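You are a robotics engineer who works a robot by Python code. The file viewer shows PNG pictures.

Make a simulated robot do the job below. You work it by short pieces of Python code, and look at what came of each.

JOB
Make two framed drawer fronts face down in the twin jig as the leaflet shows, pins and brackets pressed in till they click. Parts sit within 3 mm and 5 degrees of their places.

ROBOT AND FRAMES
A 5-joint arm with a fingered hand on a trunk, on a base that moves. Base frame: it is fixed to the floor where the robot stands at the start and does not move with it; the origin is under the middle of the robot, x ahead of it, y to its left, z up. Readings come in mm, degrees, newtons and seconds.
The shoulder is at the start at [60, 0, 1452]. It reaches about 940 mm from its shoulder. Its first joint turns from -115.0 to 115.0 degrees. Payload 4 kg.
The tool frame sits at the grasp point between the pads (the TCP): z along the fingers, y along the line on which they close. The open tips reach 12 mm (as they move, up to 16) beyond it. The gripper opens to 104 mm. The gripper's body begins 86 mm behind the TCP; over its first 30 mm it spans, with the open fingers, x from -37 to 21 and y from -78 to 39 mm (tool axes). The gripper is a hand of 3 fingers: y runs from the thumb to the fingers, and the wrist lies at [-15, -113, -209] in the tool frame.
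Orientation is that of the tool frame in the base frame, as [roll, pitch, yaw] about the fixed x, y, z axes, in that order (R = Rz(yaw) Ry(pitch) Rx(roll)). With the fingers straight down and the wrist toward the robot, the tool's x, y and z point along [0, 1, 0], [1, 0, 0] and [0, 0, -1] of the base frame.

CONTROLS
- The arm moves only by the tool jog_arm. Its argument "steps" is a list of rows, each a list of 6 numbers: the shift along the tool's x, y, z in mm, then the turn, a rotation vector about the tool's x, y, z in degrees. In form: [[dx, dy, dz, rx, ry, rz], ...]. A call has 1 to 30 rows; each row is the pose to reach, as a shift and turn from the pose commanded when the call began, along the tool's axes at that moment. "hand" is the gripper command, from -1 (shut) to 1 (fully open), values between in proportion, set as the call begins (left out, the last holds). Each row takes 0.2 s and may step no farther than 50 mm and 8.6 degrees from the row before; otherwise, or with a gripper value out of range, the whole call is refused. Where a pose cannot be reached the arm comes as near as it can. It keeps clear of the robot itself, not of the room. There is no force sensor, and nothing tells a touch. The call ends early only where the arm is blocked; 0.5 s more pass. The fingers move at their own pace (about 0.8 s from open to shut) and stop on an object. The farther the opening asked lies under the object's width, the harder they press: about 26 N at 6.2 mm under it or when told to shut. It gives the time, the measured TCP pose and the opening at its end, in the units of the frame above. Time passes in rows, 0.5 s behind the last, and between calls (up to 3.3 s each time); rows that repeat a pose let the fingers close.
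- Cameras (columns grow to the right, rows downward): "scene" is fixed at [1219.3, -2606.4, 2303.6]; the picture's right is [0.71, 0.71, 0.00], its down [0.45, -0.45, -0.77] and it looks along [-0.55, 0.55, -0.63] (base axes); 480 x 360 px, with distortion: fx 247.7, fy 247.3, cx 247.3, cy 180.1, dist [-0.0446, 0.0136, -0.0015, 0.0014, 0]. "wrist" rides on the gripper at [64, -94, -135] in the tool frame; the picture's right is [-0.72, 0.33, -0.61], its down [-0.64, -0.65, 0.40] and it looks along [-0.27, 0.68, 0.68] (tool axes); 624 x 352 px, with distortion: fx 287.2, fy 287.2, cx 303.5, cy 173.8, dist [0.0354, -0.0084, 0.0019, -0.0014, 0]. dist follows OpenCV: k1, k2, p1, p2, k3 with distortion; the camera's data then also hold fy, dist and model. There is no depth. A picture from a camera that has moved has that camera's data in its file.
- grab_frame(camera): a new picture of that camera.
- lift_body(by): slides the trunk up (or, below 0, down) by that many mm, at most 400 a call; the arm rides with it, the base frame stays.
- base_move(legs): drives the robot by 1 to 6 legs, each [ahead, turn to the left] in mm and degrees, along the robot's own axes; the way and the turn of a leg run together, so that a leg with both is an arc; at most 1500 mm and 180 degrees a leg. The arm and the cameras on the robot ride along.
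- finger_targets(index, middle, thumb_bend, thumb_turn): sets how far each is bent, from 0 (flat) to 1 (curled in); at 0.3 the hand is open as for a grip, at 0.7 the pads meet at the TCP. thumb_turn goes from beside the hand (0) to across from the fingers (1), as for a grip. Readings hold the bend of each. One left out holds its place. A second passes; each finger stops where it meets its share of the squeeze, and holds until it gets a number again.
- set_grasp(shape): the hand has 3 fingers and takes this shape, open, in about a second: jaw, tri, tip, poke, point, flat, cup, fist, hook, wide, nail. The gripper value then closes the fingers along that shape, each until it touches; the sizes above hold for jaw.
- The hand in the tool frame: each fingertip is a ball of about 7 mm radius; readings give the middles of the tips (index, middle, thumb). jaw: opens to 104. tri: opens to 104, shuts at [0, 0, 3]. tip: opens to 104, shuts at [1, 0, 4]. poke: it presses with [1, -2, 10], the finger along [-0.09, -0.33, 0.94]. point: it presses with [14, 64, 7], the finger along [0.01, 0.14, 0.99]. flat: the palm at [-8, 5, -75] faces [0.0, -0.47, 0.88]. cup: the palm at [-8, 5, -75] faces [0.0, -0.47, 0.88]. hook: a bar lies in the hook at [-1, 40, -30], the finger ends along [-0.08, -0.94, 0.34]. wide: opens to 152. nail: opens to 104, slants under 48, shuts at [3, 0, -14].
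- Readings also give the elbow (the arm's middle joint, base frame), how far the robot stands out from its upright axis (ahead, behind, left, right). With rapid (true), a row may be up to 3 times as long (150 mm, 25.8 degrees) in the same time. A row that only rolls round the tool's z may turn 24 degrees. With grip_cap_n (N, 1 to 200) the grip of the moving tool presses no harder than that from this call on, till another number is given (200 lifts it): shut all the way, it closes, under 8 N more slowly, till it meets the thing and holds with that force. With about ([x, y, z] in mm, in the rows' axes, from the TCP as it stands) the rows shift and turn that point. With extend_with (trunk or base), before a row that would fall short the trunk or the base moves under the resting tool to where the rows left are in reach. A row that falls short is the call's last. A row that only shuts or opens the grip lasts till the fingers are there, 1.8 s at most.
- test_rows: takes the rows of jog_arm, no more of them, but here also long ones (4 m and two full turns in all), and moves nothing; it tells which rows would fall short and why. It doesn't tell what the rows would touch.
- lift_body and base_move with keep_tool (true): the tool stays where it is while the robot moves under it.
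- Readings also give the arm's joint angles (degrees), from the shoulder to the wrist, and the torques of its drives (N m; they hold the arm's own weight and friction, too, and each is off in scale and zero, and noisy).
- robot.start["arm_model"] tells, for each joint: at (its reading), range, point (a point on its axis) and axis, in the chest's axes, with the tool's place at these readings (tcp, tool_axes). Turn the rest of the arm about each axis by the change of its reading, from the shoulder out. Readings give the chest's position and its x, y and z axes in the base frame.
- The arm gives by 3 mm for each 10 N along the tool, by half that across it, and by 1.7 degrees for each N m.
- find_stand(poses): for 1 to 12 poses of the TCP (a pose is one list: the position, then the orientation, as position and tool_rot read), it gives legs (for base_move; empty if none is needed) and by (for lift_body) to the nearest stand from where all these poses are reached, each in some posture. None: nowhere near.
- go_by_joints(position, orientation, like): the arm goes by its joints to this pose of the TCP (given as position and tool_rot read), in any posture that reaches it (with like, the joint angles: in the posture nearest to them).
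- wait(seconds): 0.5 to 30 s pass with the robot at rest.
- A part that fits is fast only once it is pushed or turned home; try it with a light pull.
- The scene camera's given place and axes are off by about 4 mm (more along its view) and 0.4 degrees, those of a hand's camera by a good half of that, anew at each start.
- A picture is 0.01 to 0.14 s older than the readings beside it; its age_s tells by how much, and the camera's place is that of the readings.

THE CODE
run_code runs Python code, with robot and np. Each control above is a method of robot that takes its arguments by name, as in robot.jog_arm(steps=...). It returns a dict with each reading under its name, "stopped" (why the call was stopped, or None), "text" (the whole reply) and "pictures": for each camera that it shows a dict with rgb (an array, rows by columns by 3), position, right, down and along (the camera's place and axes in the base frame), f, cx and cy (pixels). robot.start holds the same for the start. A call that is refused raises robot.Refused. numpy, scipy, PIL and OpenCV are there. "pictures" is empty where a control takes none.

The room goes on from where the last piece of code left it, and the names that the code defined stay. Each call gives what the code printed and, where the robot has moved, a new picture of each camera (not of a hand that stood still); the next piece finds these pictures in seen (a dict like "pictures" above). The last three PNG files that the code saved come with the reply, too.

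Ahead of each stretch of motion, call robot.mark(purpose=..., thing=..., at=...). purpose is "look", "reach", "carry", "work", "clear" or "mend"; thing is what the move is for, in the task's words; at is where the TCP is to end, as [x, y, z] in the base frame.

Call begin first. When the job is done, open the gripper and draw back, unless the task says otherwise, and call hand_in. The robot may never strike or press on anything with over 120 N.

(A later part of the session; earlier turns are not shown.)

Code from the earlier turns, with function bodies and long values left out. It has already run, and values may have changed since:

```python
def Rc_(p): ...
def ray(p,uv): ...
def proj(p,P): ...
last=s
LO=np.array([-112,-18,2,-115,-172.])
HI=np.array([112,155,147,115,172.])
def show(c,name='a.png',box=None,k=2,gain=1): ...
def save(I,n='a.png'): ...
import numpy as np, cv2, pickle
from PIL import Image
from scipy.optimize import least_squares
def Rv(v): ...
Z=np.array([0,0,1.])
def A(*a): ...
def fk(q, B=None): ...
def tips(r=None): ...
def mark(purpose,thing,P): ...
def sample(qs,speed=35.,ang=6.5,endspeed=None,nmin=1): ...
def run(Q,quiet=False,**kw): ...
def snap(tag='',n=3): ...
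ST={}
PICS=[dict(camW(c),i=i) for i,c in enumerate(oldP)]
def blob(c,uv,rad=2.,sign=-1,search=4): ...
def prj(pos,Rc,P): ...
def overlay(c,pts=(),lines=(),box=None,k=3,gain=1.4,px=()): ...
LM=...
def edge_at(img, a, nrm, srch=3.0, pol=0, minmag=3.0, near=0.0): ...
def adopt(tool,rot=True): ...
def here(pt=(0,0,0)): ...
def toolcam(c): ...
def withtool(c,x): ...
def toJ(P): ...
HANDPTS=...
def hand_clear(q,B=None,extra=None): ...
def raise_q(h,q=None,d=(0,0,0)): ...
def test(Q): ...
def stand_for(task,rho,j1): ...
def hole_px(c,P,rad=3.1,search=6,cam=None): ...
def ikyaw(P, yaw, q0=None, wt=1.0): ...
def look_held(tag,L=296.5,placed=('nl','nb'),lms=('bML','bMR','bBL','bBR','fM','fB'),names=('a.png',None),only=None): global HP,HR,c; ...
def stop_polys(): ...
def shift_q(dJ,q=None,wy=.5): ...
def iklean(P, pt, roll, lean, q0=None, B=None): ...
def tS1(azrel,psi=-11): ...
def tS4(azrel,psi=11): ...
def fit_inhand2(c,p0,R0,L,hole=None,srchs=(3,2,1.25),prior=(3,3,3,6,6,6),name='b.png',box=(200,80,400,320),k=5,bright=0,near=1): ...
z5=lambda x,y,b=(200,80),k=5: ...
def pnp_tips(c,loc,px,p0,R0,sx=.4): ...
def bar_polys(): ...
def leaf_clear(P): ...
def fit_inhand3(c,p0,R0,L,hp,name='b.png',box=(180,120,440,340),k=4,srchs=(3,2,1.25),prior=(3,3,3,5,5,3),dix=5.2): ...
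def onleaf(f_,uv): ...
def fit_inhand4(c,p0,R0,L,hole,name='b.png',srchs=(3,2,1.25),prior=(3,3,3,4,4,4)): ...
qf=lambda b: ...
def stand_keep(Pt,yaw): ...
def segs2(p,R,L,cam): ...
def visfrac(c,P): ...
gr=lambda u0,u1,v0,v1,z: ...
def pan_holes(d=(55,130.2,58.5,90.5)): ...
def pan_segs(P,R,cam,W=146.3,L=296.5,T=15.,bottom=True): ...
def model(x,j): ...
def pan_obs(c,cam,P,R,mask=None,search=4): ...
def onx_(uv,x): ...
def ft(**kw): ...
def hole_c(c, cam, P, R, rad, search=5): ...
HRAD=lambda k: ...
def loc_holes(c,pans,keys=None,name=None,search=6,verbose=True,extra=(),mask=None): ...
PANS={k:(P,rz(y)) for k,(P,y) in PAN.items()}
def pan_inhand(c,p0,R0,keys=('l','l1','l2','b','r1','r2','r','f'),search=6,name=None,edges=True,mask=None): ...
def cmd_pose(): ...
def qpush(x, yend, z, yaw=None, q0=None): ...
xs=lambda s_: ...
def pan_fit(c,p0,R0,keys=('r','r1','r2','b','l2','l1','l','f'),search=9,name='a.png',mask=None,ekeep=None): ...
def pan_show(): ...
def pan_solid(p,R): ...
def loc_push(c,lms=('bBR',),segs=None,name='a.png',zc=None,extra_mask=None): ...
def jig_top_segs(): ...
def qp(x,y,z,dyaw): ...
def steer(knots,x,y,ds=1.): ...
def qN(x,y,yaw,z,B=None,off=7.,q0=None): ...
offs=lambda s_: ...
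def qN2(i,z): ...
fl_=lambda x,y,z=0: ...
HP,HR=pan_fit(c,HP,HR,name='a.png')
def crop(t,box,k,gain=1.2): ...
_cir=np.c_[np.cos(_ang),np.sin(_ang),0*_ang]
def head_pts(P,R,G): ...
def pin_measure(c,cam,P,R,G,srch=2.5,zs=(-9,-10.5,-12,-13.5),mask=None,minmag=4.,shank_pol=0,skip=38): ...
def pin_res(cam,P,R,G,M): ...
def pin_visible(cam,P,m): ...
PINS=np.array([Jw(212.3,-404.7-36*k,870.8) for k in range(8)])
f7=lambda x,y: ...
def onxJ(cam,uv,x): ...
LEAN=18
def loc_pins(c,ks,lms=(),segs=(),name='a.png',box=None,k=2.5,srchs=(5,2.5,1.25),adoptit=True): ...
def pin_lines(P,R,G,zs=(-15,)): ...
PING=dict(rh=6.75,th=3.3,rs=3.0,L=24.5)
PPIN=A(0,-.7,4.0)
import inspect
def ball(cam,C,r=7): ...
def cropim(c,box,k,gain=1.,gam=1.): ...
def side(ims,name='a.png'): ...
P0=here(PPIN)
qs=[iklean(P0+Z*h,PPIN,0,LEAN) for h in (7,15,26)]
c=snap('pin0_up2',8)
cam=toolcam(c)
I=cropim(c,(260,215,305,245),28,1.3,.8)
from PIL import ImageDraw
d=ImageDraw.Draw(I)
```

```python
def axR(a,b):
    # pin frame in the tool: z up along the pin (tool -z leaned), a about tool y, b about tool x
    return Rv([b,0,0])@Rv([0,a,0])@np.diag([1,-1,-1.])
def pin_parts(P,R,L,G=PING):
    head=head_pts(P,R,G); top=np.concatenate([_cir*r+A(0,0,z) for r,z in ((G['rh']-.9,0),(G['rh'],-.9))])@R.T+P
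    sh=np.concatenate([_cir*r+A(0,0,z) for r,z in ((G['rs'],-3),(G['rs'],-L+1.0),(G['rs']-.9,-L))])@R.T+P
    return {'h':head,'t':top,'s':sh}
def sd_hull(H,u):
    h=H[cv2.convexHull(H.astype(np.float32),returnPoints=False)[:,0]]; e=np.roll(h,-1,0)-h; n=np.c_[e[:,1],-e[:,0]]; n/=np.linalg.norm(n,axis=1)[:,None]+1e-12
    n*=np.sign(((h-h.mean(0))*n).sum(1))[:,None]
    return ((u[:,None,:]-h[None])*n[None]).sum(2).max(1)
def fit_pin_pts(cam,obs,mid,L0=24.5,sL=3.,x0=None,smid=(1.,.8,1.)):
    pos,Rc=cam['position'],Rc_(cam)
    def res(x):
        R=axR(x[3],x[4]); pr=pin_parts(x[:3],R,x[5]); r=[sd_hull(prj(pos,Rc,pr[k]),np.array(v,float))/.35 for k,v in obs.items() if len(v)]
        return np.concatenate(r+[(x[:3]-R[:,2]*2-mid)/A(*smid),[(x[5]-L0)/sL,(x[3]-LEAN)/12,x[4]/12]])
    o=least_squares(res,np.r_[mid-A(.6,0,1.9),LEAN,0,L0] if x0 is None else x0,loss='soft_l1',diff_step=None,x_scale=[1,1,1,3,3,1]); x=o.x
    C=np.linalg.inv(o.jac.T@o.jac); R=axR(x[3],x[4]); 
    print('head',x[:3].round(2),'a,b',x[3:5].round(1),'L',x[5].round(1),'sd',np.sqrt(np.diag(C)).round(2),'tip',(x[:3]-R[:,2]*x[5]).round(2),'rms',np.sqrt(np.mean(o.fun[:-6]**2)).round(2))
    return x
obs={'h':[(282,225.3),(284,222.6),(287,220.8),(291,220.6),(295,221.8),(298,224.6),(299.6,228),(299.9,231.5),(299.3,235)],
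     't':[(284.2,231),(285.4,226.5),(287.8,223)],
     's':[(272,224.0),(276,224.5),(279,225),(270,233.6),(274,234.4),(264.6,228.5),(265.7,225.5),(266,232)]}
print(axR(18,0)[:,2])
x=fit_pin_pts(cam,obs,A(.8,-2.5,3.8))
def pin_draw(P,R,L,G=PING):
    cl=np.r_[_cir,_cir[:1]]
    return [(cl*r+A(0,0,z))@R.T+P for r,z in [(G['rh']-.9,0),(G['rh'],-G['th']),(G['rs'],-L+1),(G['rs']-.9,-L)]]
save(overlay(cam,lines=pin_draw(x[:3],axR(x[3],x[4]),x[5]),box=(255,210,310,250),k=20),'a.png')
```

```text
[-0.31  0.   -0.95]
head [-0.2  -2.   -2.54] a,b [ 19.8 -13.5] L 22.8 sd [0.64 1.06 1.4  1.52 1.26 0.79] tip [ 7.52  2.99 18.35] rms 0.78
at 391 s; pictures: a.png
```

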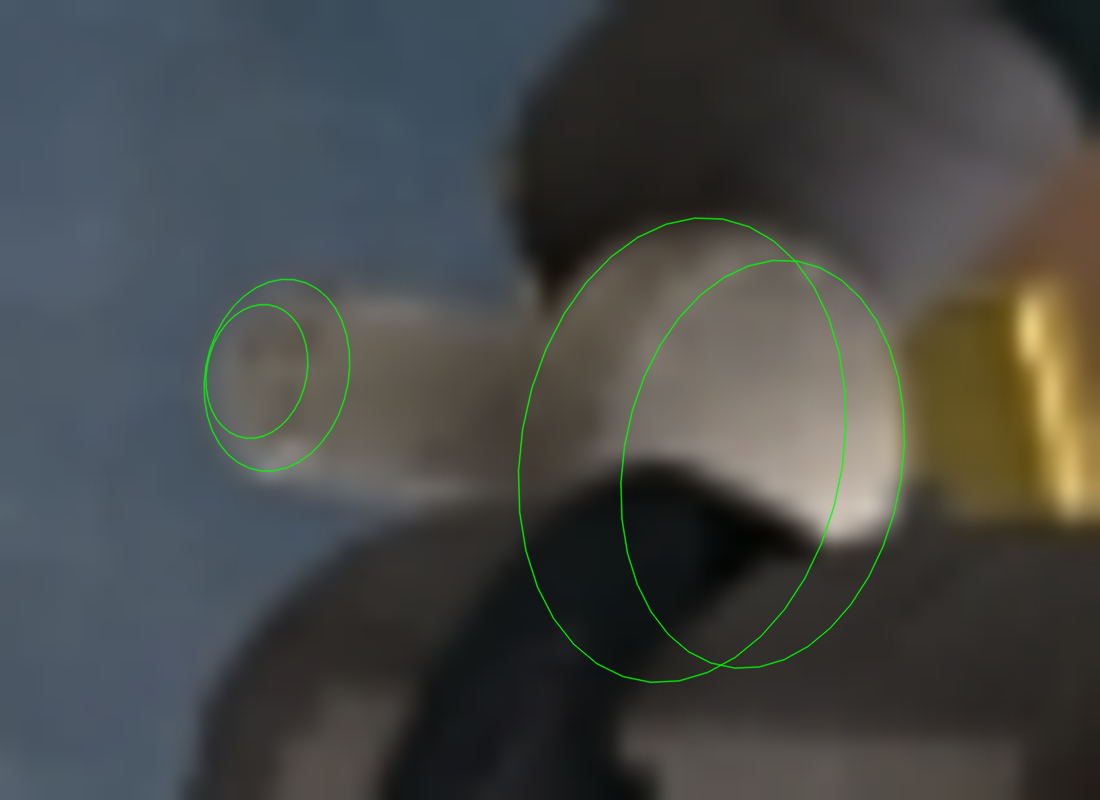

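```python
for u in [(290.4,232.3),(292.2,231.5),(268,228.5)]:
    o_,d_=ray(cam,np.array(u)); print(u,[ (o_+d_*(y-o_[1])/d_[1]).round(1).tolist() for y in (-4,-2.5,-.7,1,3,5)])
print(proj(cam,A(-.5,0,3.4)),proj(cam,A(.6,-.5,1.5)))
c2=PICS[-3]; print(c2['tag'],c2.get('tool'))
cw=withtool(c2,np.zeros(6)); p,R=c2['tool']; print((R.T@(cw['position']-p)),R.T@cw['along'],R.T@cw['right'], proj(cw,PINS[0]))
print(cam['along'],cam['right'])
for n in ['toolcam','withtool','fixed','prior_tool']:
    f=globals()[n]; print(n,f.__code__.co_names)
```

```text
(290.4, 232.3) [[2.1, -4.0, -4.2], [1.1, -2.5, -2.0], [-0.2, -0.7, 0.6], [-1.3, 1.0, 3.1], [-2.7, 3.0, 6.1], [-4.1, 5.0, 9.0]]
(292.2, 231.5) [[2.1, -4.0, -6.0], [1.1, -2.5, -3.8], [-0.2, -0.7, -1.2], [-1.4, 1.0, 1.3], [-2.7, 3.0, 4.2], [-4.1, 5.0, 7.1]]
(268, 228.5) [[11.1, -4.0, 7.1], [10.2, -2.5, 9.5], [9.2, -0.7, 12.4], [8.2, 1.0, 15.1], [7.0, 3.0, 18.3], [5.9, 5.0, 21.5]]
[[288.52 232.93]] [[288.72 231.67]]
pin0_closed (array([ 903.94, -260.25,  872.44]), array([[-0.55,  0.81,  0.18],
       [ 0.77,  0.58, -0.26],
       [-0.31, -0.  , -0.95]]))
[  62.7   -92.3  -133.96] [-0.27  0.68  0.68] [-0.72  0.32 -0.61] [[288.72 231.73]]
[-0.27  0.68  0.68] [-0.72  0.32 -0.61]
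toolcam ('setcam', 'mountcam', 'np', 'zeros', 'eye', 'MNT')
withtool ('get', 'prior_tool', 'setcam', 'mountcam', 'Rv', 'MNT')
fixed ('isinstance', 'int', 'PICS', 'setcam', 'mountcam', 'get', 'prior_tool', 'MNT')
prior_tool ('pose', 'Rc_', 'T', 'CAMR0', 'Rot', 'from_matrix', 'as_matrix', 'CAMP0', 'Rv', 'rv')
at 391 s; pictures: none, as the robot has not moved
```

```python
def set_pin(x,dray=0.):
    global HP,HR,HL
    R=axR(x[3],x[4]); cam=toolcam(PICS[-1]); d=x[:3]-cam['position']; d/=np.linalg.norm(d)
    HR=R; HL=x[5]; HP=x[:3]+d*dray-R[:,2]*HL   # HP: the pin's tip in the tool
    print('tip',HP.round(2),'up',HR[:,2].round(3))
def pin_q(P,q0=None,B=None,up=Z):
    q=ST['q'] if q0 is None else q0; P=np.array(P,float)
    def res(q):
        p,R=fk(q,B); return np.r_[(p+R@HP-P)*5,57.3*(R@HR[:,2]-up)]
    o=least_squares(res,np.clip(q,LO+.01,HI-.01),bounds=(LO,HI))
    if np.abs(o.fun).max()>.5: print('pin_q short',o.fun)
    return o.x
CAMT=toolcam(PICS[-1])['position']
def pin_ray(q):
    p,R=fk(q); d=R@(HP-CAMT); return d/np.linalg.norm(d)
set_pin(x,-1.)
H=LM['Fr']; print(H,toJ(H),[k for k in LM])
q1=pin_q(H); d=pin_ray(q1); print(q1,d)
qh=pin_q(H-d*11); print(qh, 'tip now',here(HP))
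Pn=here(HP)
def blend_q(q0,q1,t,z):
    q=q0+(q1-q0)*t; p,R=fk(q); return raise_q(z-(p+R@HP)[2],q)
qs=[blend_q(ST['q'],qh,t,z) for t,z in ((.15,886),(.45,894),(.8,890))]+[qh]
Q=sample(qs,22,5,10); print(len(Q))
for q in Q:
    p,R=fk(q); print(toJ(p+R@HP).round(1),q.round(1),np.round(leaf_clear(q),0) if 1 else 0)
test(Q)
```

```text
tip [ 7.89  2.47 17.59] up [-0.34 -0.22 -0.92]
[ 791.32 -136.73  870.9 ] [ 102.6  -278.74  870.9 ] ['L1', 'L2', 'L3', 'L4', 'S1', 'S2', 'S3', 'S4', 'bBL', 'bBR', 'bML', 'bMR', 'scrB', 'scrF', 'fB', 'fM', 'P2b', 'cr1', 'cr2', 'cr3', 'cr4', 'cr5', 'cr6', 'fF', 'Fr', 'Fb', 'Ff', 'Fl', 'Fl1', 'Fl2', 'Fr2', 'Fr1']
[-84.88  60.35  91.74  -2.66 -42.18] [ 0.66  0.04 -0.75]
[-85.17  58.55  93.97  -3.09 -42.18] tip now [ 903.38 -256.14  878.55]
10
Traceback (most recent call last):
  File "code266", line 26, in <module>
    p,R=fk(q); print(toJ(p+R@HP).round(1),q.round(1),np.round(leaf_clear(q),0) if 1 else 0)
                                                              ~~~~~~~~~~^^^
  File "code160", line 2, in leaf_clear
    P=np.atleast_2d(P); dl=(P-A(920,0,842))@A(-.845,0,.535); return np.maximum(dl,np.maximum(abs(P[:,1])-215,P[:,2]-1120)).min()
                            ~^~~~~~~~~~~~~
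ValueError: operands could not be broadcast together with shapes (1,5) (3,)
at 391 s; pictures: none, as the robot has not moved
```

```python
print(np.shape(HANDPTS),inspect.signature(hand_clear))
def lc(q,B=None):
    p,R=fk(q,B); return round(leaf_clear(p+np.array(HANDPTS)@R.T))
for q in Q:
    p,R=fk(q); print(toJ(p+R@HP).round(1),q.round(1),lc(q))
r=test(Q)
```

```text
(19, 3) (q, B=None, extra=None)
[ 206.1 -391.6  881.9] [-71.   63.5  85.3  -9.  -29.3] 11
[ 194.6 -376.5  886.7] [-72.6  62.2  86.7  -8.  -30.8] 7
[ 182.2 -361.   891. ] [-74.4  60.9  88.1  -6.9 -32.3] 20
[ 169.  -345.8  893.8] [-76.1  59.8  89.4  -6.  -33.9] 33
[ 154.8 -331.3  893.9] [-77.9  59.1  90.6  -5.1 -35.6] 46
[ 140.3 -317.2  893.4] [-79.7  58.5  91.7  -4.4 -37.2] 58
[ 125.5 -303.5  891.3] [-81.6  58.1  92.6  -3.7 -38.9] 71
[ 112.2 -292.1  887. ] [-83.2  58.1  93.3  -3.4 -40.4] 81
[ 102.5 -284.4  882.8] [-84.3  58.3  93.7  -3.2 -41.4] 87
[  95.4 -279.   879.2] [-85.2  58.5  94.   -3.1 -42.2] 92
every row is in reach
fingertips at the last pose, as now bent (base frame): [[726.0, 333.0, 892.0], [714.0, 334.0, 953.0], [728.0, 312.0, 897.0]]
at 391 s; pictures: scene, wrist
```

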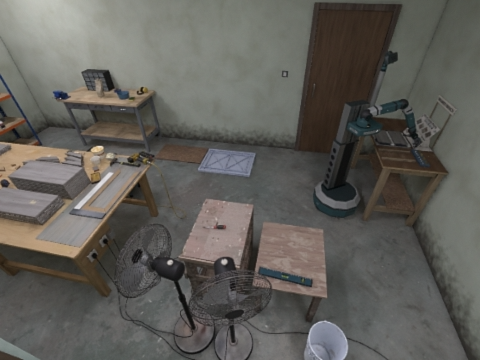

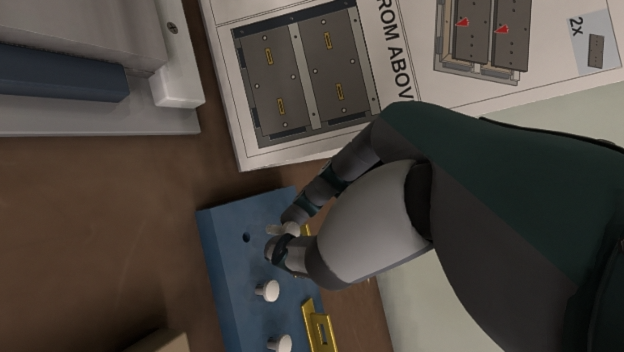

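```python
TIPPTS=np.array([(0,20,10),(10,45,-15),(-10,45,-15),(15,62,-55),(-28,55,-60),(24,50,-90),(-37,39,-86),(21,39,-86),(-37,39,-120),(21,39,-120),(64,-94,-135),(90,-94,-135),(-37,-78,-86),(21,-78,-86)],float)
def lc(q,B=None):
    p,R=fk(q,B); return round(leaf_clear(p+TIPPTS@R.T))
cl_=[lc(q) for q in Q]; print(cl_)
assert min(cl_)>20
run(Q); print(last['gripper_width'],tips().tolist())
c=snap('pin0_hover',6); show(c,'a.png',None,2,1.3); side([cropim(c,(245,195,320,275),10,1.2,.7)],'b.png')
```

```text
[28, 40, 53, 66, 79, 91, 104, 114, 120, 125]
t 393.7 tcp [ 785.  -136.4  897.1] read-cmd [-1.2 -0.2 -1.4] [ 0.2 -0.2 -0.1] dq [ 0.1  0.2 -0.2 -0.   0.1] w 8.5 cz 1272.3 tq [ -0.09 -19.67  -7.45  -0.22   0.  ]
8.5 [[0.6, 9.9, 3.6], [-9.0, -4.0, -53.0], [-0.6, -14.0, 3.4]]
at 394 s; pictures: scene, wrist, a.png, b.png
```

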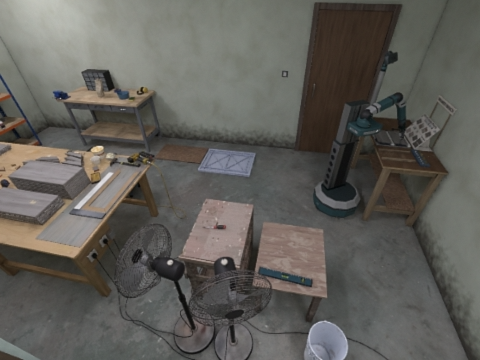

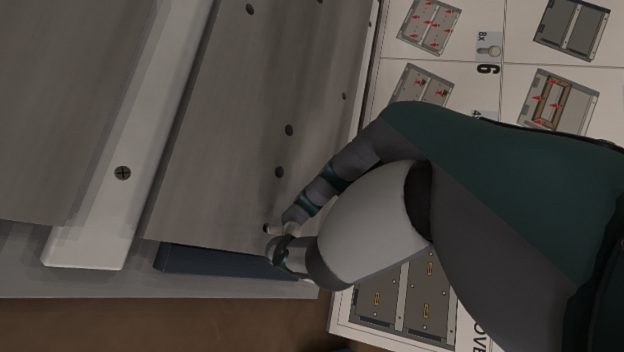

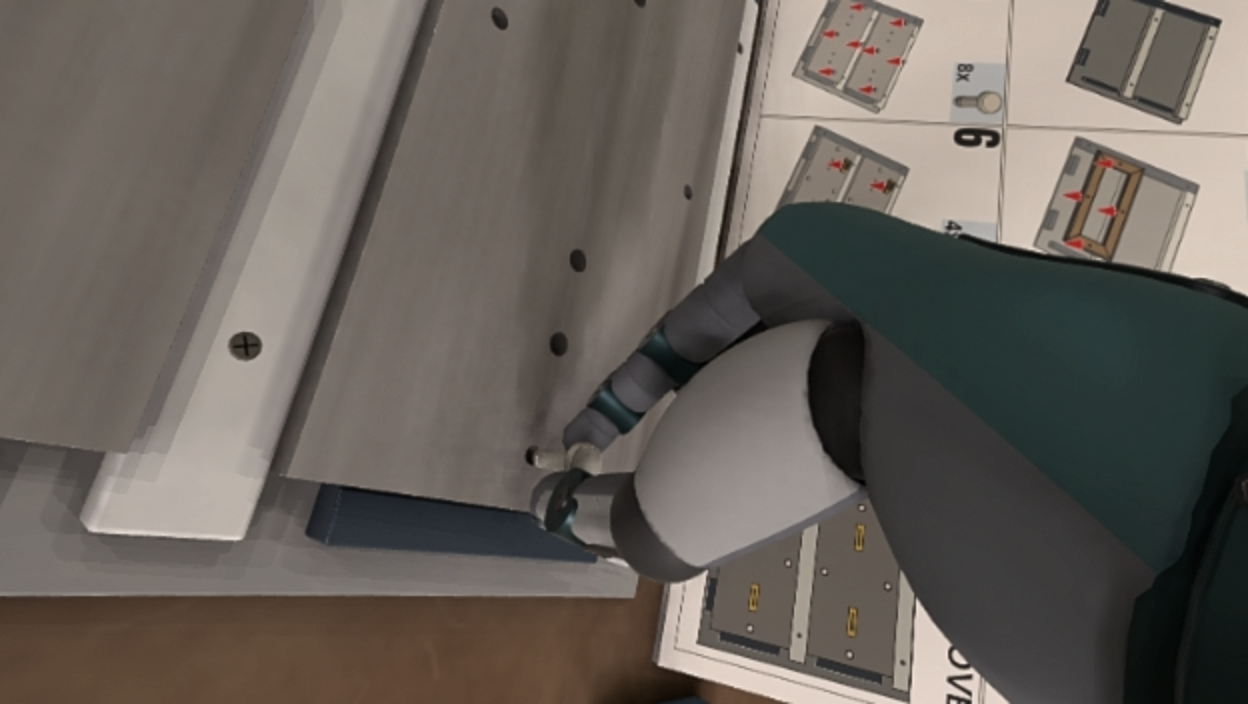

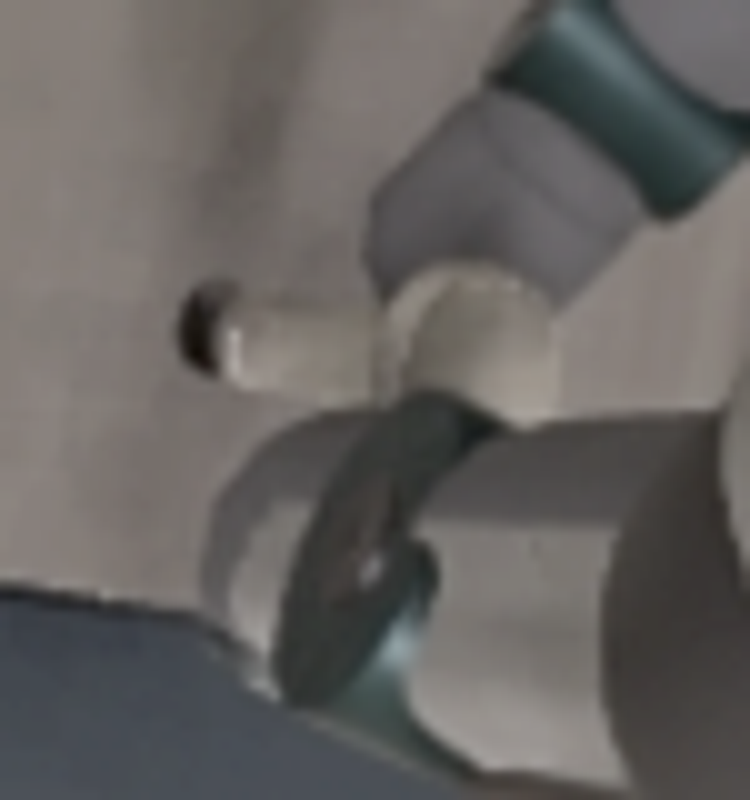

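```python
c0={**c,'tool':fk(ST['q'])}; c['tool']=c0['tool']
cam=withtool(c,np.zeros(6))
uv=blob(c,proj(cam,LM['bMR'])[0],rad=6,search=8); print(uv,proj(cam,LM['bMR']))
T=loc_holes(c,{'F':PANS['F']},keys=['Fr1','Fr2','Fb','Fl1','Fl2','Ff'],extra=[('bMR',LM['bMR'],uv)])
cam=withtool(c,np.zeros(6)); p,R=T
print('tip',(p+R@HP-H).round(2),'hole px',proj(cam,H),'tip px',proj(cam,p+R@HP), 'up',(R@HR[:,2]).round(3))
cl=np.r_[_cir,_cir[:1]]
save(overlay(cam,lines=[H+cl*3.25]+pin_draw(p+R@(HP+HR[:,2]*HL),R@HR,HL),box=(255,210,310,250),k=20,gain=1.3),'a.png')
```

```text
[122.33 172.34] [[125.   173.46]]
[('Fb', [0.0, 0.0], np.float64(3.08)), ('Fr2', [-0.0, -0.0], np.float64(4.1)), ('Fr1', [-0.0, 0.0], np.float64(4.16)), ('bMR', [0.0, 0.0], 0)]
x [ 2.2  -0.6  -0.07  0.1  -0.08  0.04] sd [0.15 0.14 0.37 0.2  0.26 0.06]
tip [-5.96 -0.62  8.15] hole px [[265.95 227.49]] tip px [[267.23 228.04]] up [-0.01 -0.01  1.  ]
at 394 s; pictures: a.png
```

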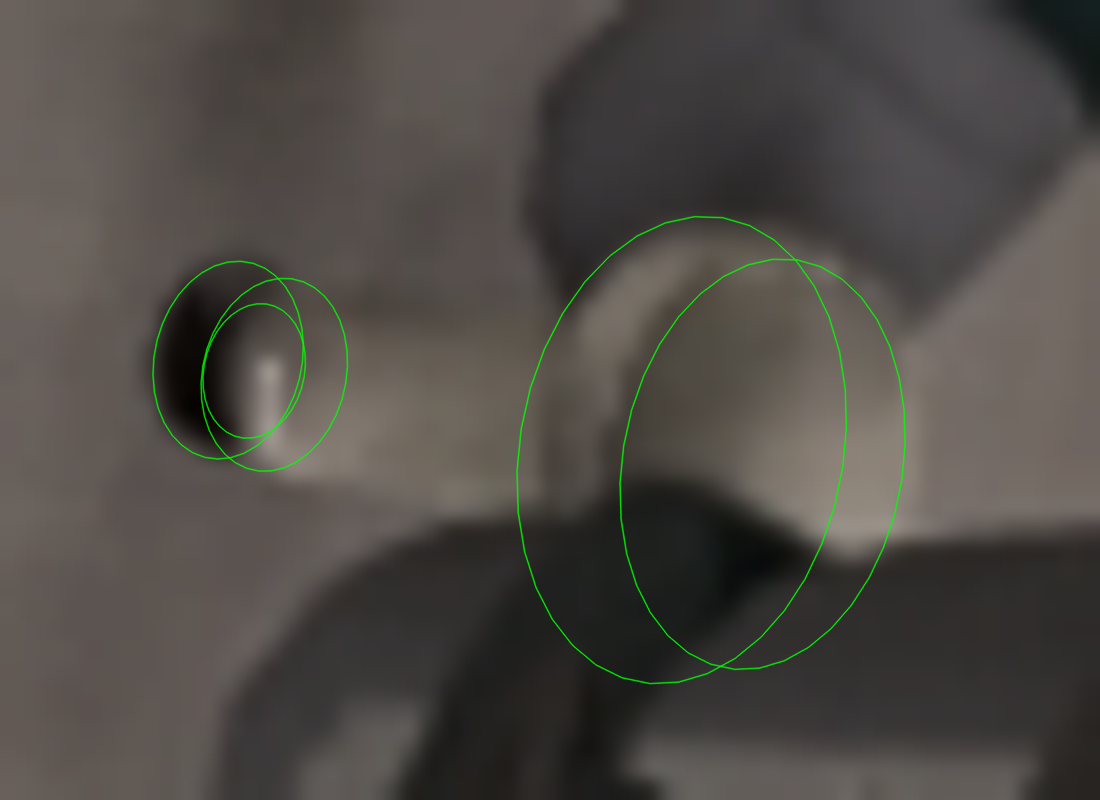

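```python
adopt(T)
ct=toolcam(c); HP=HP+ct['right']*.45+ct['down']*.3
d=pin_ray(ST['q'])
qs=[pin_q(H-d*5.5),pin_q(H-d*2),pin_q(H+d*.3),pin_q(H+d*.4-Z*1.2)]
run(qs); print(last['gripper_width'],tips().tolist())
c=snap('pin0_mouth',6); side([cropim(PICS[-2],(245,195,320,275),9,1.2,.7),cropim(c,(245,195,320,275),9,1.2,.7)],'b.png')
def loc_pan(c,keys,lms=(),pans=None,verbose=True):
    c['tool']=fk(ST['q']); cam=withtool(c,np.zeros(6)); ex=[]
    for k in lms:
        a=proj(cam,LM[k])[0]
        if 10<a[0]<614 and 10<a[1]<342:
            uv=blob(c,a,rad=287*3.6/np.linalg.norm(LM[k]-cam['position']),search=8)
            if uv is not None: ex.append((k,LM[k],uv))
    return loc_holes(c,PANS if pans is None else pans,keys=keys,extra=ex,verbose=verbose)
T=loc_pan(c,['Fr1','Fr2','Fb','Fl1','Fl2','Ff'],['bMR']); cam=withtool(c,np.zeros(6)); p,R=T
print('tip',(p+R@HP-H).round(2),'hole px',proj(cam,H),'tip px',proj(cam,p+R@HP), 'up',(R@HR[:,2]).round(3))
save(overlay(cam,lines=[H+cl*3.25]+pin_draw(p+R@(HP+HR[:,2]*HL),R@HR,HL)[:2],box=(255,210,310,250),k=20,gain=1.3),'a.png')
```

```text
dp [ 3.  -2.5 -1.5] dR [ 0.29 -0.11 -0.17]
t 395.0 tcp [ 790.4 -133.5  886.9] read-cmd [-2.8  2.  -1.5] [-0.2  0.3 -0.1] dq [-0.   0.2 -0.3  0.1  0.2] w 8.4 cz 1272.3 tq [  0.17 -20.92  -7.    -0.31   0.04]
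8.4 [[0.9, 8.5, 3.9], [-9.0, -4.0, -53.0], [-0.1, -12.5, 2.3]]
[('Fb', [0.1, 0.0], np.float64(3.09)), ('Fr2', [-0.1, -0.1], np.float64(4.16)), ('Fr1', [0.0, 0.0], np.float64(4.13)), ('bMR', [0.0, 0.0], 0)]
x [ 2.73 -1.39 -0.49  0.1  -0.15  0.03] sd [0.12 0.11 0.33 0.19 0.26 0.05]
tip [-0.38  0.55 -2.45] hole px [[270.7  229.96]] tip px [[267.94 228.52]] up [0. 0. 1.]
at 395 s; pictures: scene, wrist, b.png, a.png
```

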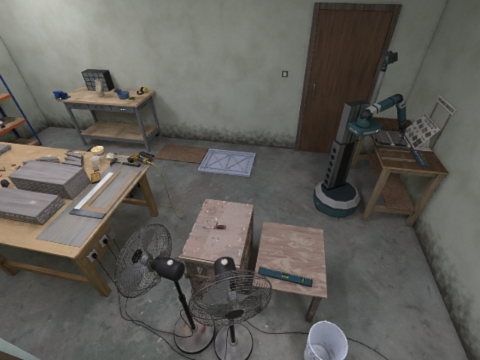

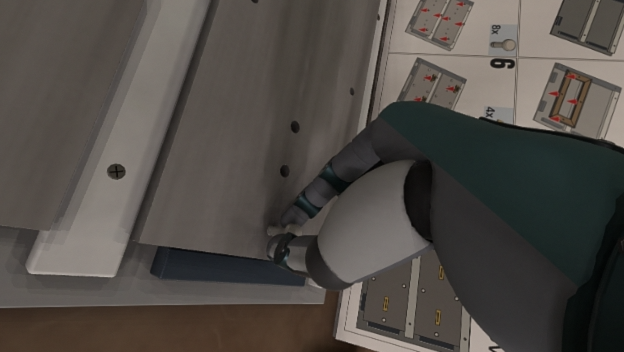

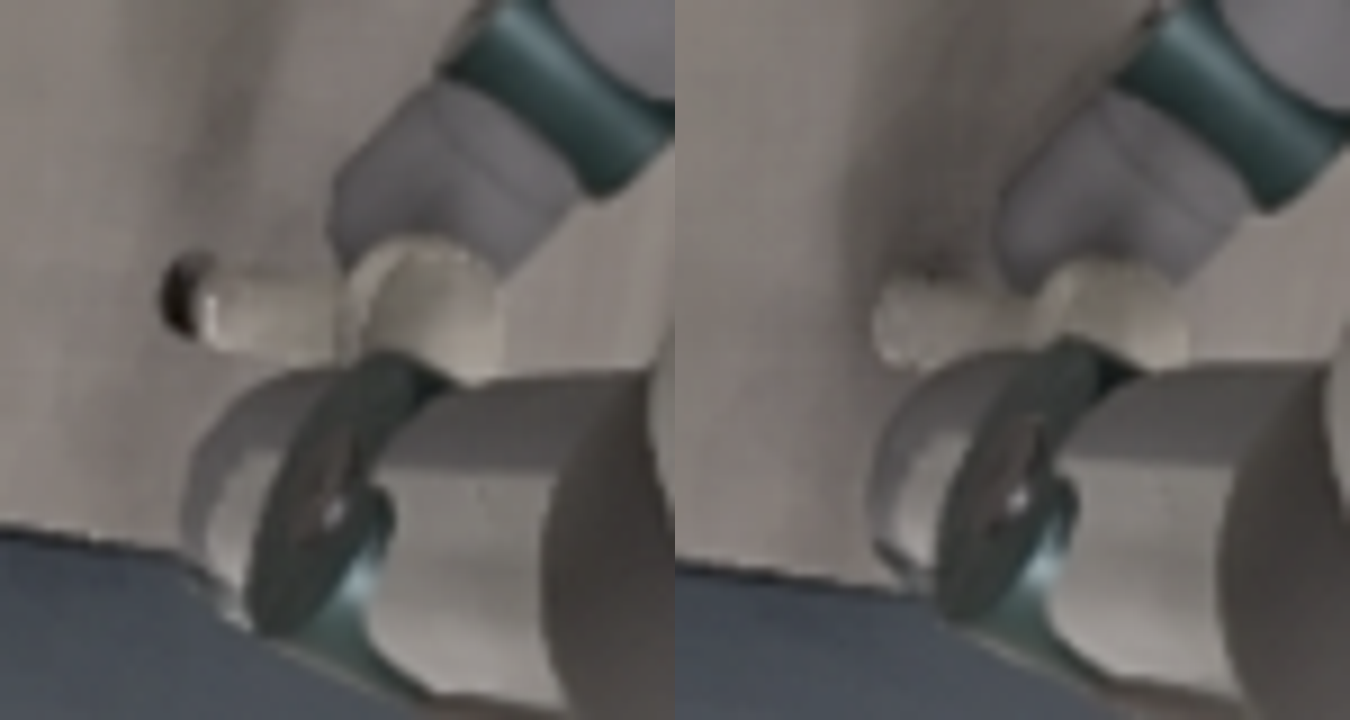

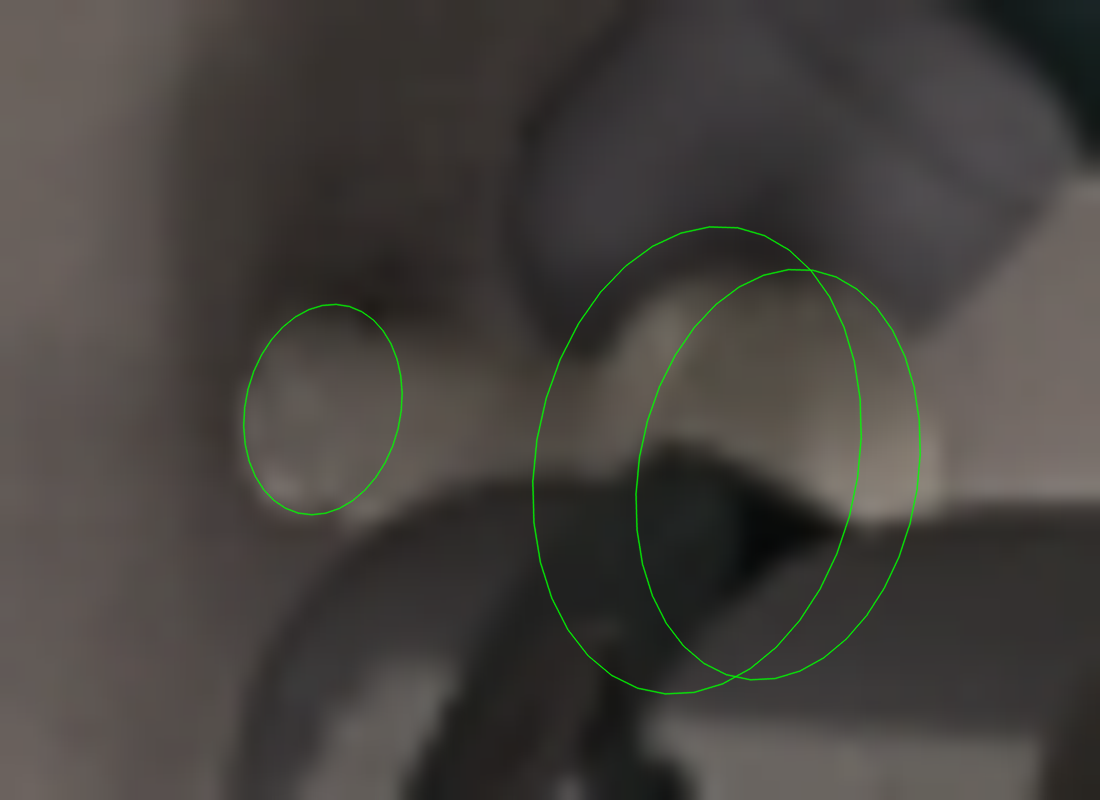

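```python
c=snap('pin0_mouth2',16)
def grid(c,box,k=28,lo=0,hi=255,step=5,lines=(),cam=None):
    a=np.clip((c['rgb'].astype(float)-lo)/(hi-lo),0,1)*255
    I=Image.fromarray(a.astype(np.uint8)).crop(box); I=I.resize((I.width*k,I.height*k),Image.BICUBIC); d=ImageDraw.Draw(I)
    for x in range(-(-box[0]//step)*step,box[2],step): X=(x-box[0]+.5)*k; d.line([(X,0),(X,10)],fill='red'); d.text((X+3,10),str(x),fill='yellow')
    for y in range(-(-box[1]//step)*step,box[3],step): Y=(y-box[1]+.5)*k; d.line([(0,Y),(10,Y)],fill='red'); d.text((12,Y),str(y),fill='yellow')
    for L_ in lines: d.line([tuple((u-A(box[0],box[1])+.5)*k) for u in proj(cam,L_)],fill=(0,255,0))
    return I
grid(c,(260,218,305,243),28,15,115).save('a.png')
grid(PICS[-3],(260,218,305,243),28,15,150).save('b.png')
```

```text
at 395 s; pictures: a.png, b.png
```

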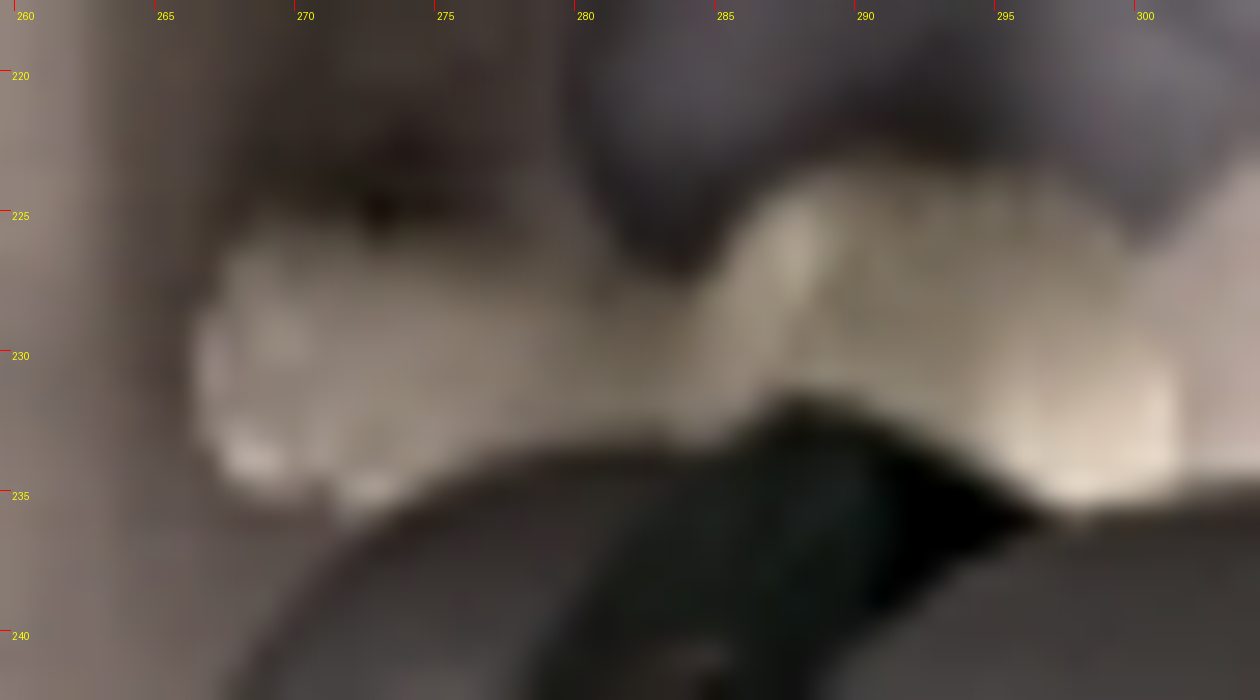

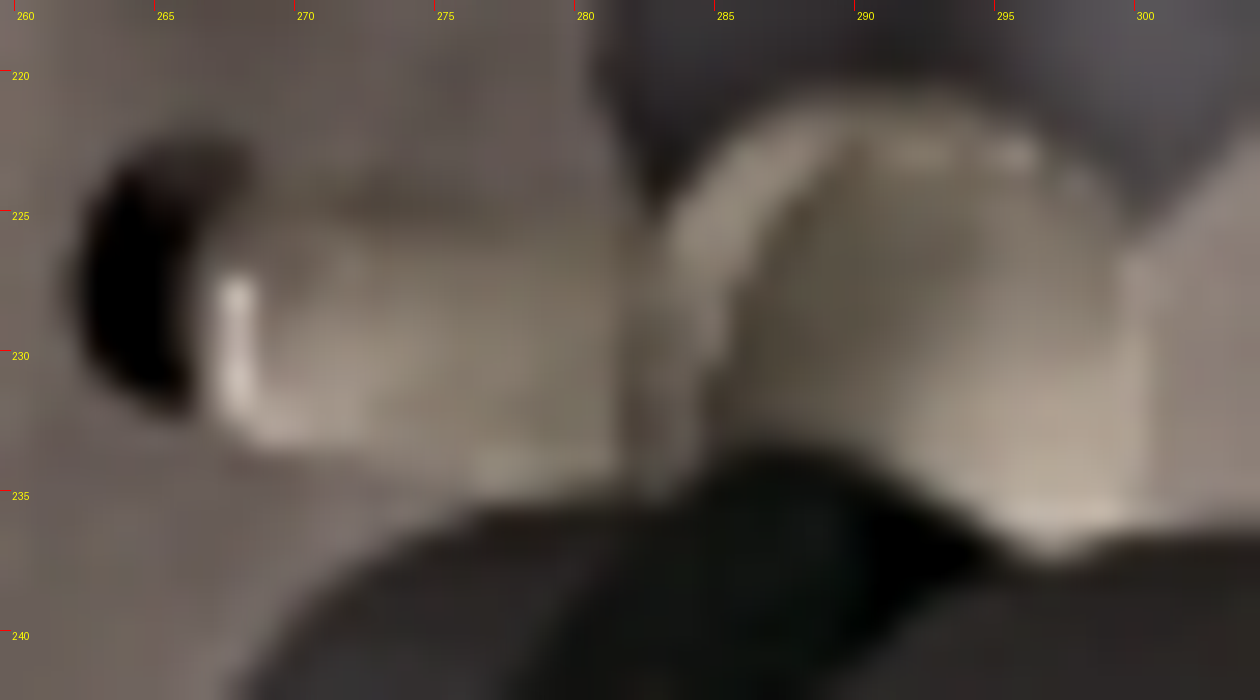

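```python
Pc=here(HP); f=A(d[0],d[1],0); f/=np.linalg.norm(f); l=np.cross(Z,f)
qs=[pin_q(Pc+f*1.0+l*.2-Z*.2),pin_q(Pc+f*1.6+l*.3-Z*.9)]
run(qs); print(last['gripper_width'],tips().tolist())
c=snap('pin0_mouth3',12)
T=loc_pan(c,['Fr1','Fr2','Fb','Fl1','Fl2','Ff'],['bMR']); cam=withtool(c,np.zeros(6)); p,R=T
print('tip',(p+R@HP-H).round(2),'hole px',proj(cam,H),'tip px',proj(cam,p+R@HP), 'up',(R@HR[:,2]).round(3))
grid(c,(260,218,305,243),28,15,115,lines=[H+cl*3.25],cam=cam).save('a.png')
```

```text
t 395.9 tcp [ 792.2 -134.1  886.9] read-cmd [-2.6  1.  -0.6] [-0.2  0.3 -0.1] dq [ 0.1  0.3 -0.3  0.2  0.2] w 8.8 cz 1272.3 tq [ -0.03 -20.2   -7.6   -0.37   0.09]
8.8 [[0.9, 7.8, 3.3], [-9.0, -4.0, -53.0], [1.2, -11.2, 2.0]]
[('Fb', [0.0, -0.1], np.float64(2.97)), ('Fr2', [-0.0, 0.0], np.float64(4.16)), ('Fr1', [-0.0, 0.1], np.float64(4.2)), ('bMR', [0.0, -0.0], 0)]
x [ 2.38 -0.94 -0.81  0.15 -0.09  0.05] sd [0.12 0.11 0.32 0.19 0.26 0.05]
tip [ 1.6   0.76 -2.94] hole px [[268.83 229.78]] tip px [[267.94 228.52]] up [ 0. -0.  1.]
at 396 s; pictures: scene, wrist, a.png
```

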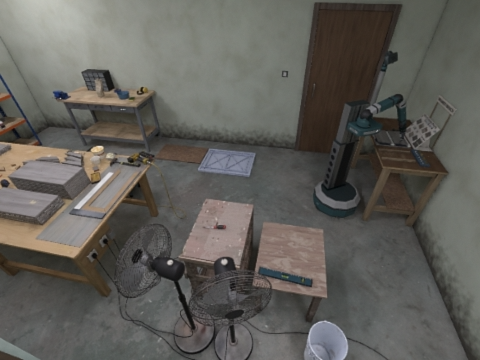

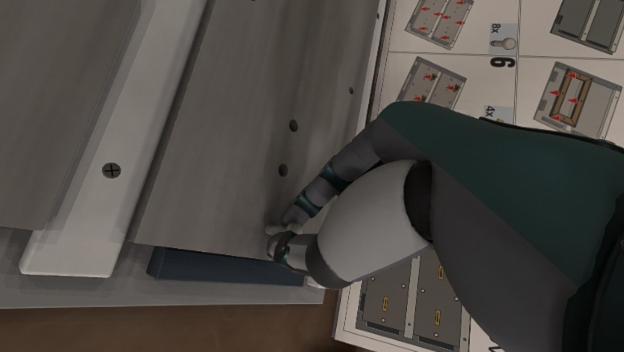

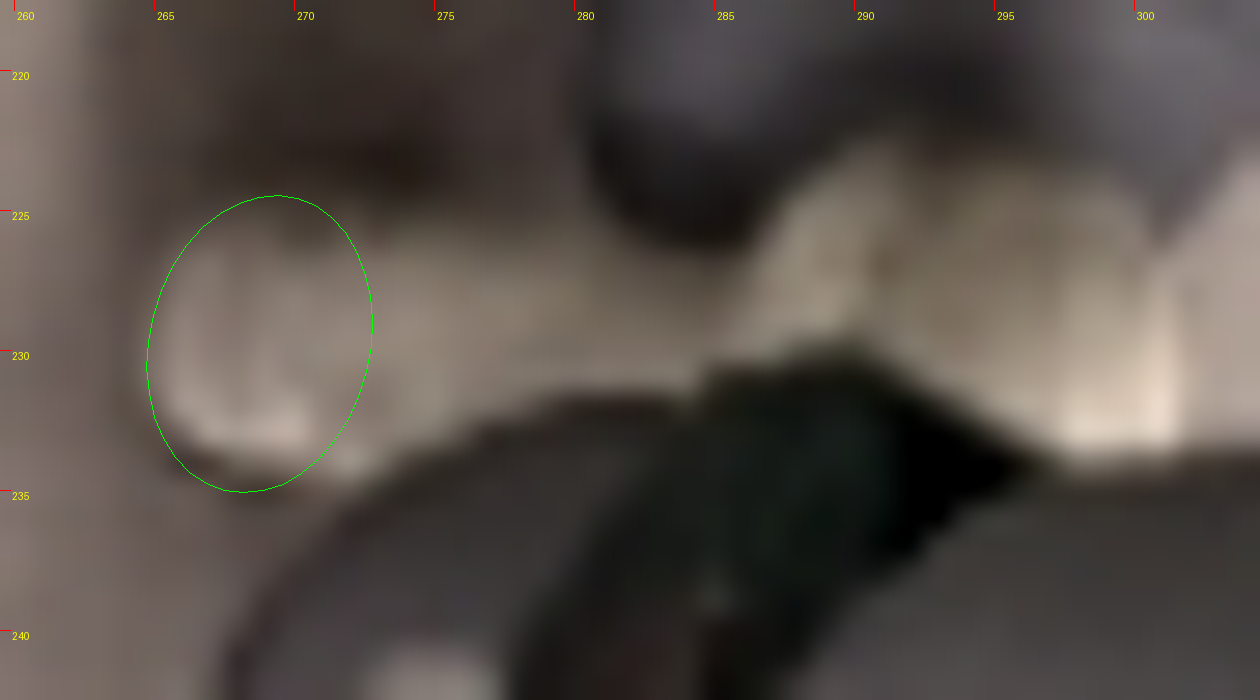

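```python
def upR(a,b): return Rv([0,a,0])@Rv([-b,0,0])   # a: leaning to +u, b: to +v
def fit_pin_in(cam,obs,H,h0=20,verbose=True):
    pos,Rc=cam['position'],Rc_(cam)
    def res(x):
        R=upR(x[1],x[2]); P=H+A(x[3],x[4],0)+R[:,2]*x[0]; pr=pin_parts(P,R,x[0]+6)
        return np.concatenate([sd_hull(prj(pos,Rc,pr[k]),np.array(v,float))/.35 for k,v in obs.items() if len(v)]+[[x[1]/20,x[2]/20,x[3]/.3,x[4]/.3]])
    o=least_squares(res,[h0,0,0,0,0],loss='soft_l1'); x=o.x; R=upR(x[1],x[2]); P=H+A(x[3],x[4],0)+R[:,2]*x[0]
    if verbose: print('head top above hole %.1f lean u %.1f v %.1f'%tuple(x[:3]),x[3:].round(2),'sd',np.sqrt(np.diag(np.linalg.inv(o.jac.T@o.jac)))[:3].round(1),'rms',np.sqrt(np.mean(o.fun[:-4]**2)).round(2))
    return P,R
obs3={'h':[(285,229),(286.2,226),(288,223.6),(291,222.5),(295,223),(298.5,224.5),(301,227.5),(301.6,231)],'t':[(290,229),(290.6,226.5),(291.7,224)],'s':[(275,225.5),(279,225.8),(272,234.4)]}
P3,R3=fit_pin_in(cam,obs3,H)
grid(c,(260,218,305,243),28,15,135,lines=[H+cl*3.25]+pin_draw(P3,R3,23),cam=cam).save('a.png')
c2=PICS[-2]; c2['tool']=PICS[-3]['tool']; cam2=withtool(c2,np.zeros(6))
obs2={'h':[(283.8,229),(285.3,226),(287.5,223.7),(290.5,222.8),(295,223.2),(298.5,224.8),(301,228),(301.6,232)],'t':[(287.5,230.5),(288.7,227),(290.3,224.3)],'s':[(274,226),(279,226.8),(272.5,235.7)]}
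P2,R2=fit_pin_in(cam2,obs2,H)
grid(c2,(260,218,305,243),28,15,135,lines=[H+cl*3.25]+pin_draw(P2,R2,23),cam=cam2).save('b.png')
for c_,P_,R_ in ((c2,P2,R2),(c,P3,R3)):
    p,R=c_['tool']; print('head in tool',(R.T@(P_-p)).round(1),'up',(R.T@R_[:,2]).round(2),'tips',np.array(c_['r']['fingertips'])[[0,2]].tolist())
```

```text
head top above hole 21.1 lean u 6.5 v -0.9 [-0.01  0.43] sd [0.6 2.  1. ] rms 1.39
head top above hole 21.1 lean u 0.6 v -0.3 [-0.   -0.17] sd [0.7 2.  0.8] rms 0.98
head in tool [-1.4 -3.2 -3.7] up [-0.35 -0.22 -0.91] tips [[0.9, 8.5, 3.9], [-0.1, -12.5, 2.3]]
head in tool [-1.6 -3.  -4. ] up [-0.44 -0.18 -0.88] tips [[0.9, 7.8, 3.3], [1.2, -11.2, 2.0]]
at 396 s; pictures: a.png, b.png
```

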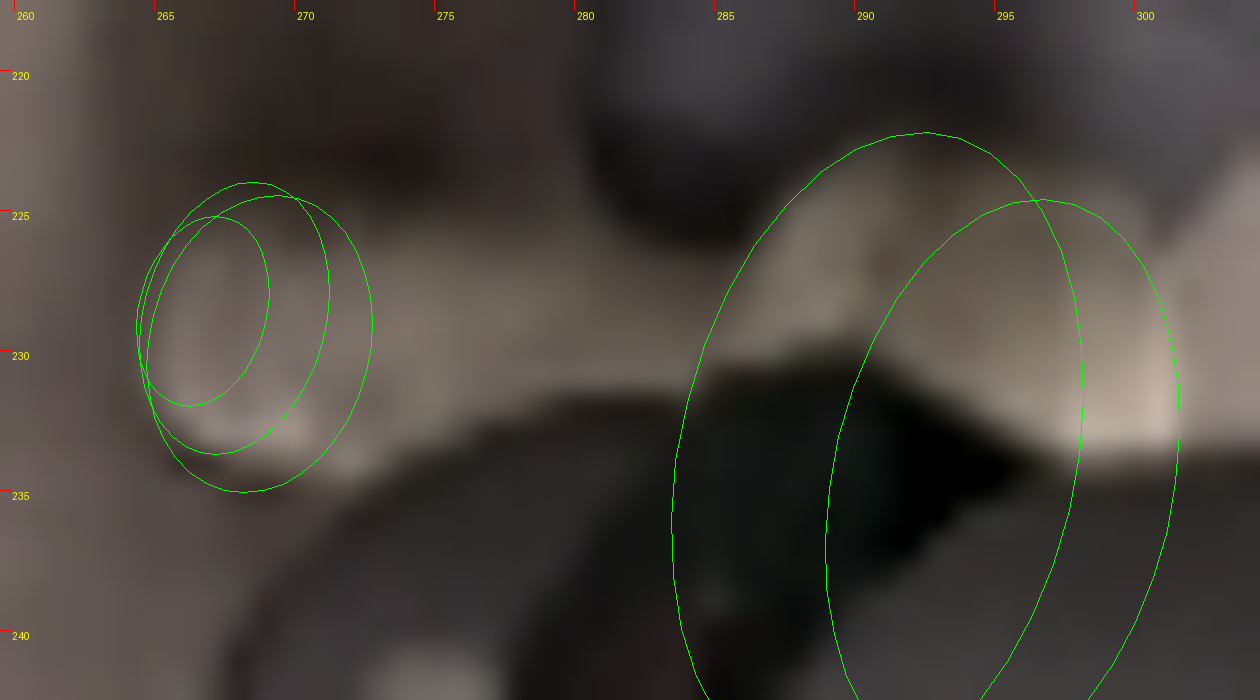

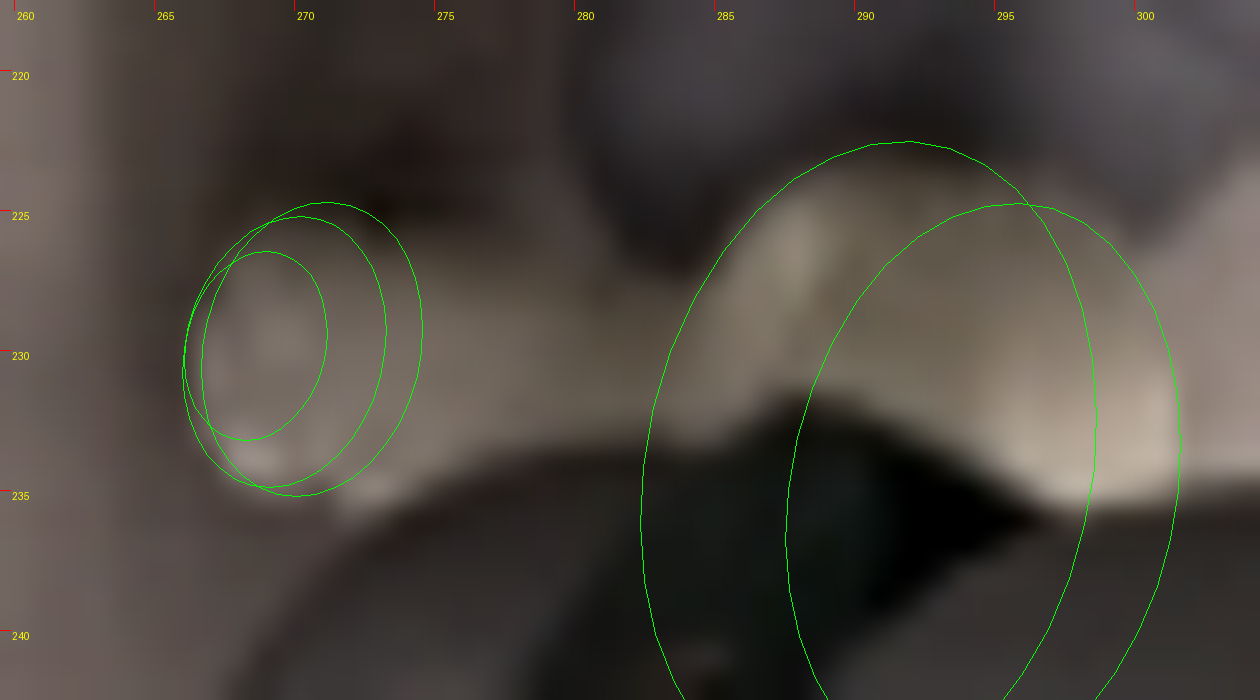

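```python
p,R=c['tool']; mid=A(1.4,-1.7,2.6); print('pinch rel hole',(p+R@mid-H).round(2))
adopt(c['tool'])
e=p+R@mid-H; Pc=here(HP)
qs=[pin_q(Pc-A(e[0],e[1],0)*.9-Z*.3),pin_q(Pc-A(e[0],e[1],0)-Z*1.6),pin_q(Pc-A(e[0],e[1],0)-Z*3.0)]
run(qs); print(last['gripper_width'],tips().tolist())
c=snap('pin0_in',12)
T=loc_pan(c,['Fr1','Fr2','Fb','Fl1','Fl2','Ff'],['bMR']); cam=withtool(c,np.zeros(6)); p,R=T
print('pinch rel hole',(p+R@mid-H).round(2),'index',(p+R@tips()[0]-H).round(1))
grid(c,(260,218,305,243),28,15,125,lines=[H+cl*3.25],cam=cam).save('a.png')
```

```text
pinch rel hole [ 1.8   0.08 13.55]
dp [ 2.8 -2.2 -2. ] dR [ 0.3   0.03 -0.14]
t 396.9 tcp [ 790.6 -133.8  883.7] read-cmd [-2.2  1.1 -0.2] [-0.3 -0.3 -0. ] dq [ 0.   0.1 -0.1 -0.1  0.1] w 8.1 cz 1272.4 tq [ -0.12 -19.09  -5.66   0.05   0.13]
8.1 [[1.0, 7.4, 3.5], [-9.0, -4.0, -53.0], [1.2, -11.2, 2.0]]
[('Fb', [0.1, -0.0], np.float64(2.96)), ('Fr2', [-0.1, -0.0], np.float64(4.13)), ('Fr1', [-0.0, 0.1], np.float64(4.15)), ('bMR', [0.0, 0.0], 0)]
x [ 2.77  0.08 -0.19  0.21 -0.13  0.08] sd [0.12 0.11 0.32 0.2  0.26 0.05]
pinch rel hole [ 0.05  0.54 11.26] index [4.8 7.9 8.6]
at 397 s; pictures: scene, wrist, a.png
```

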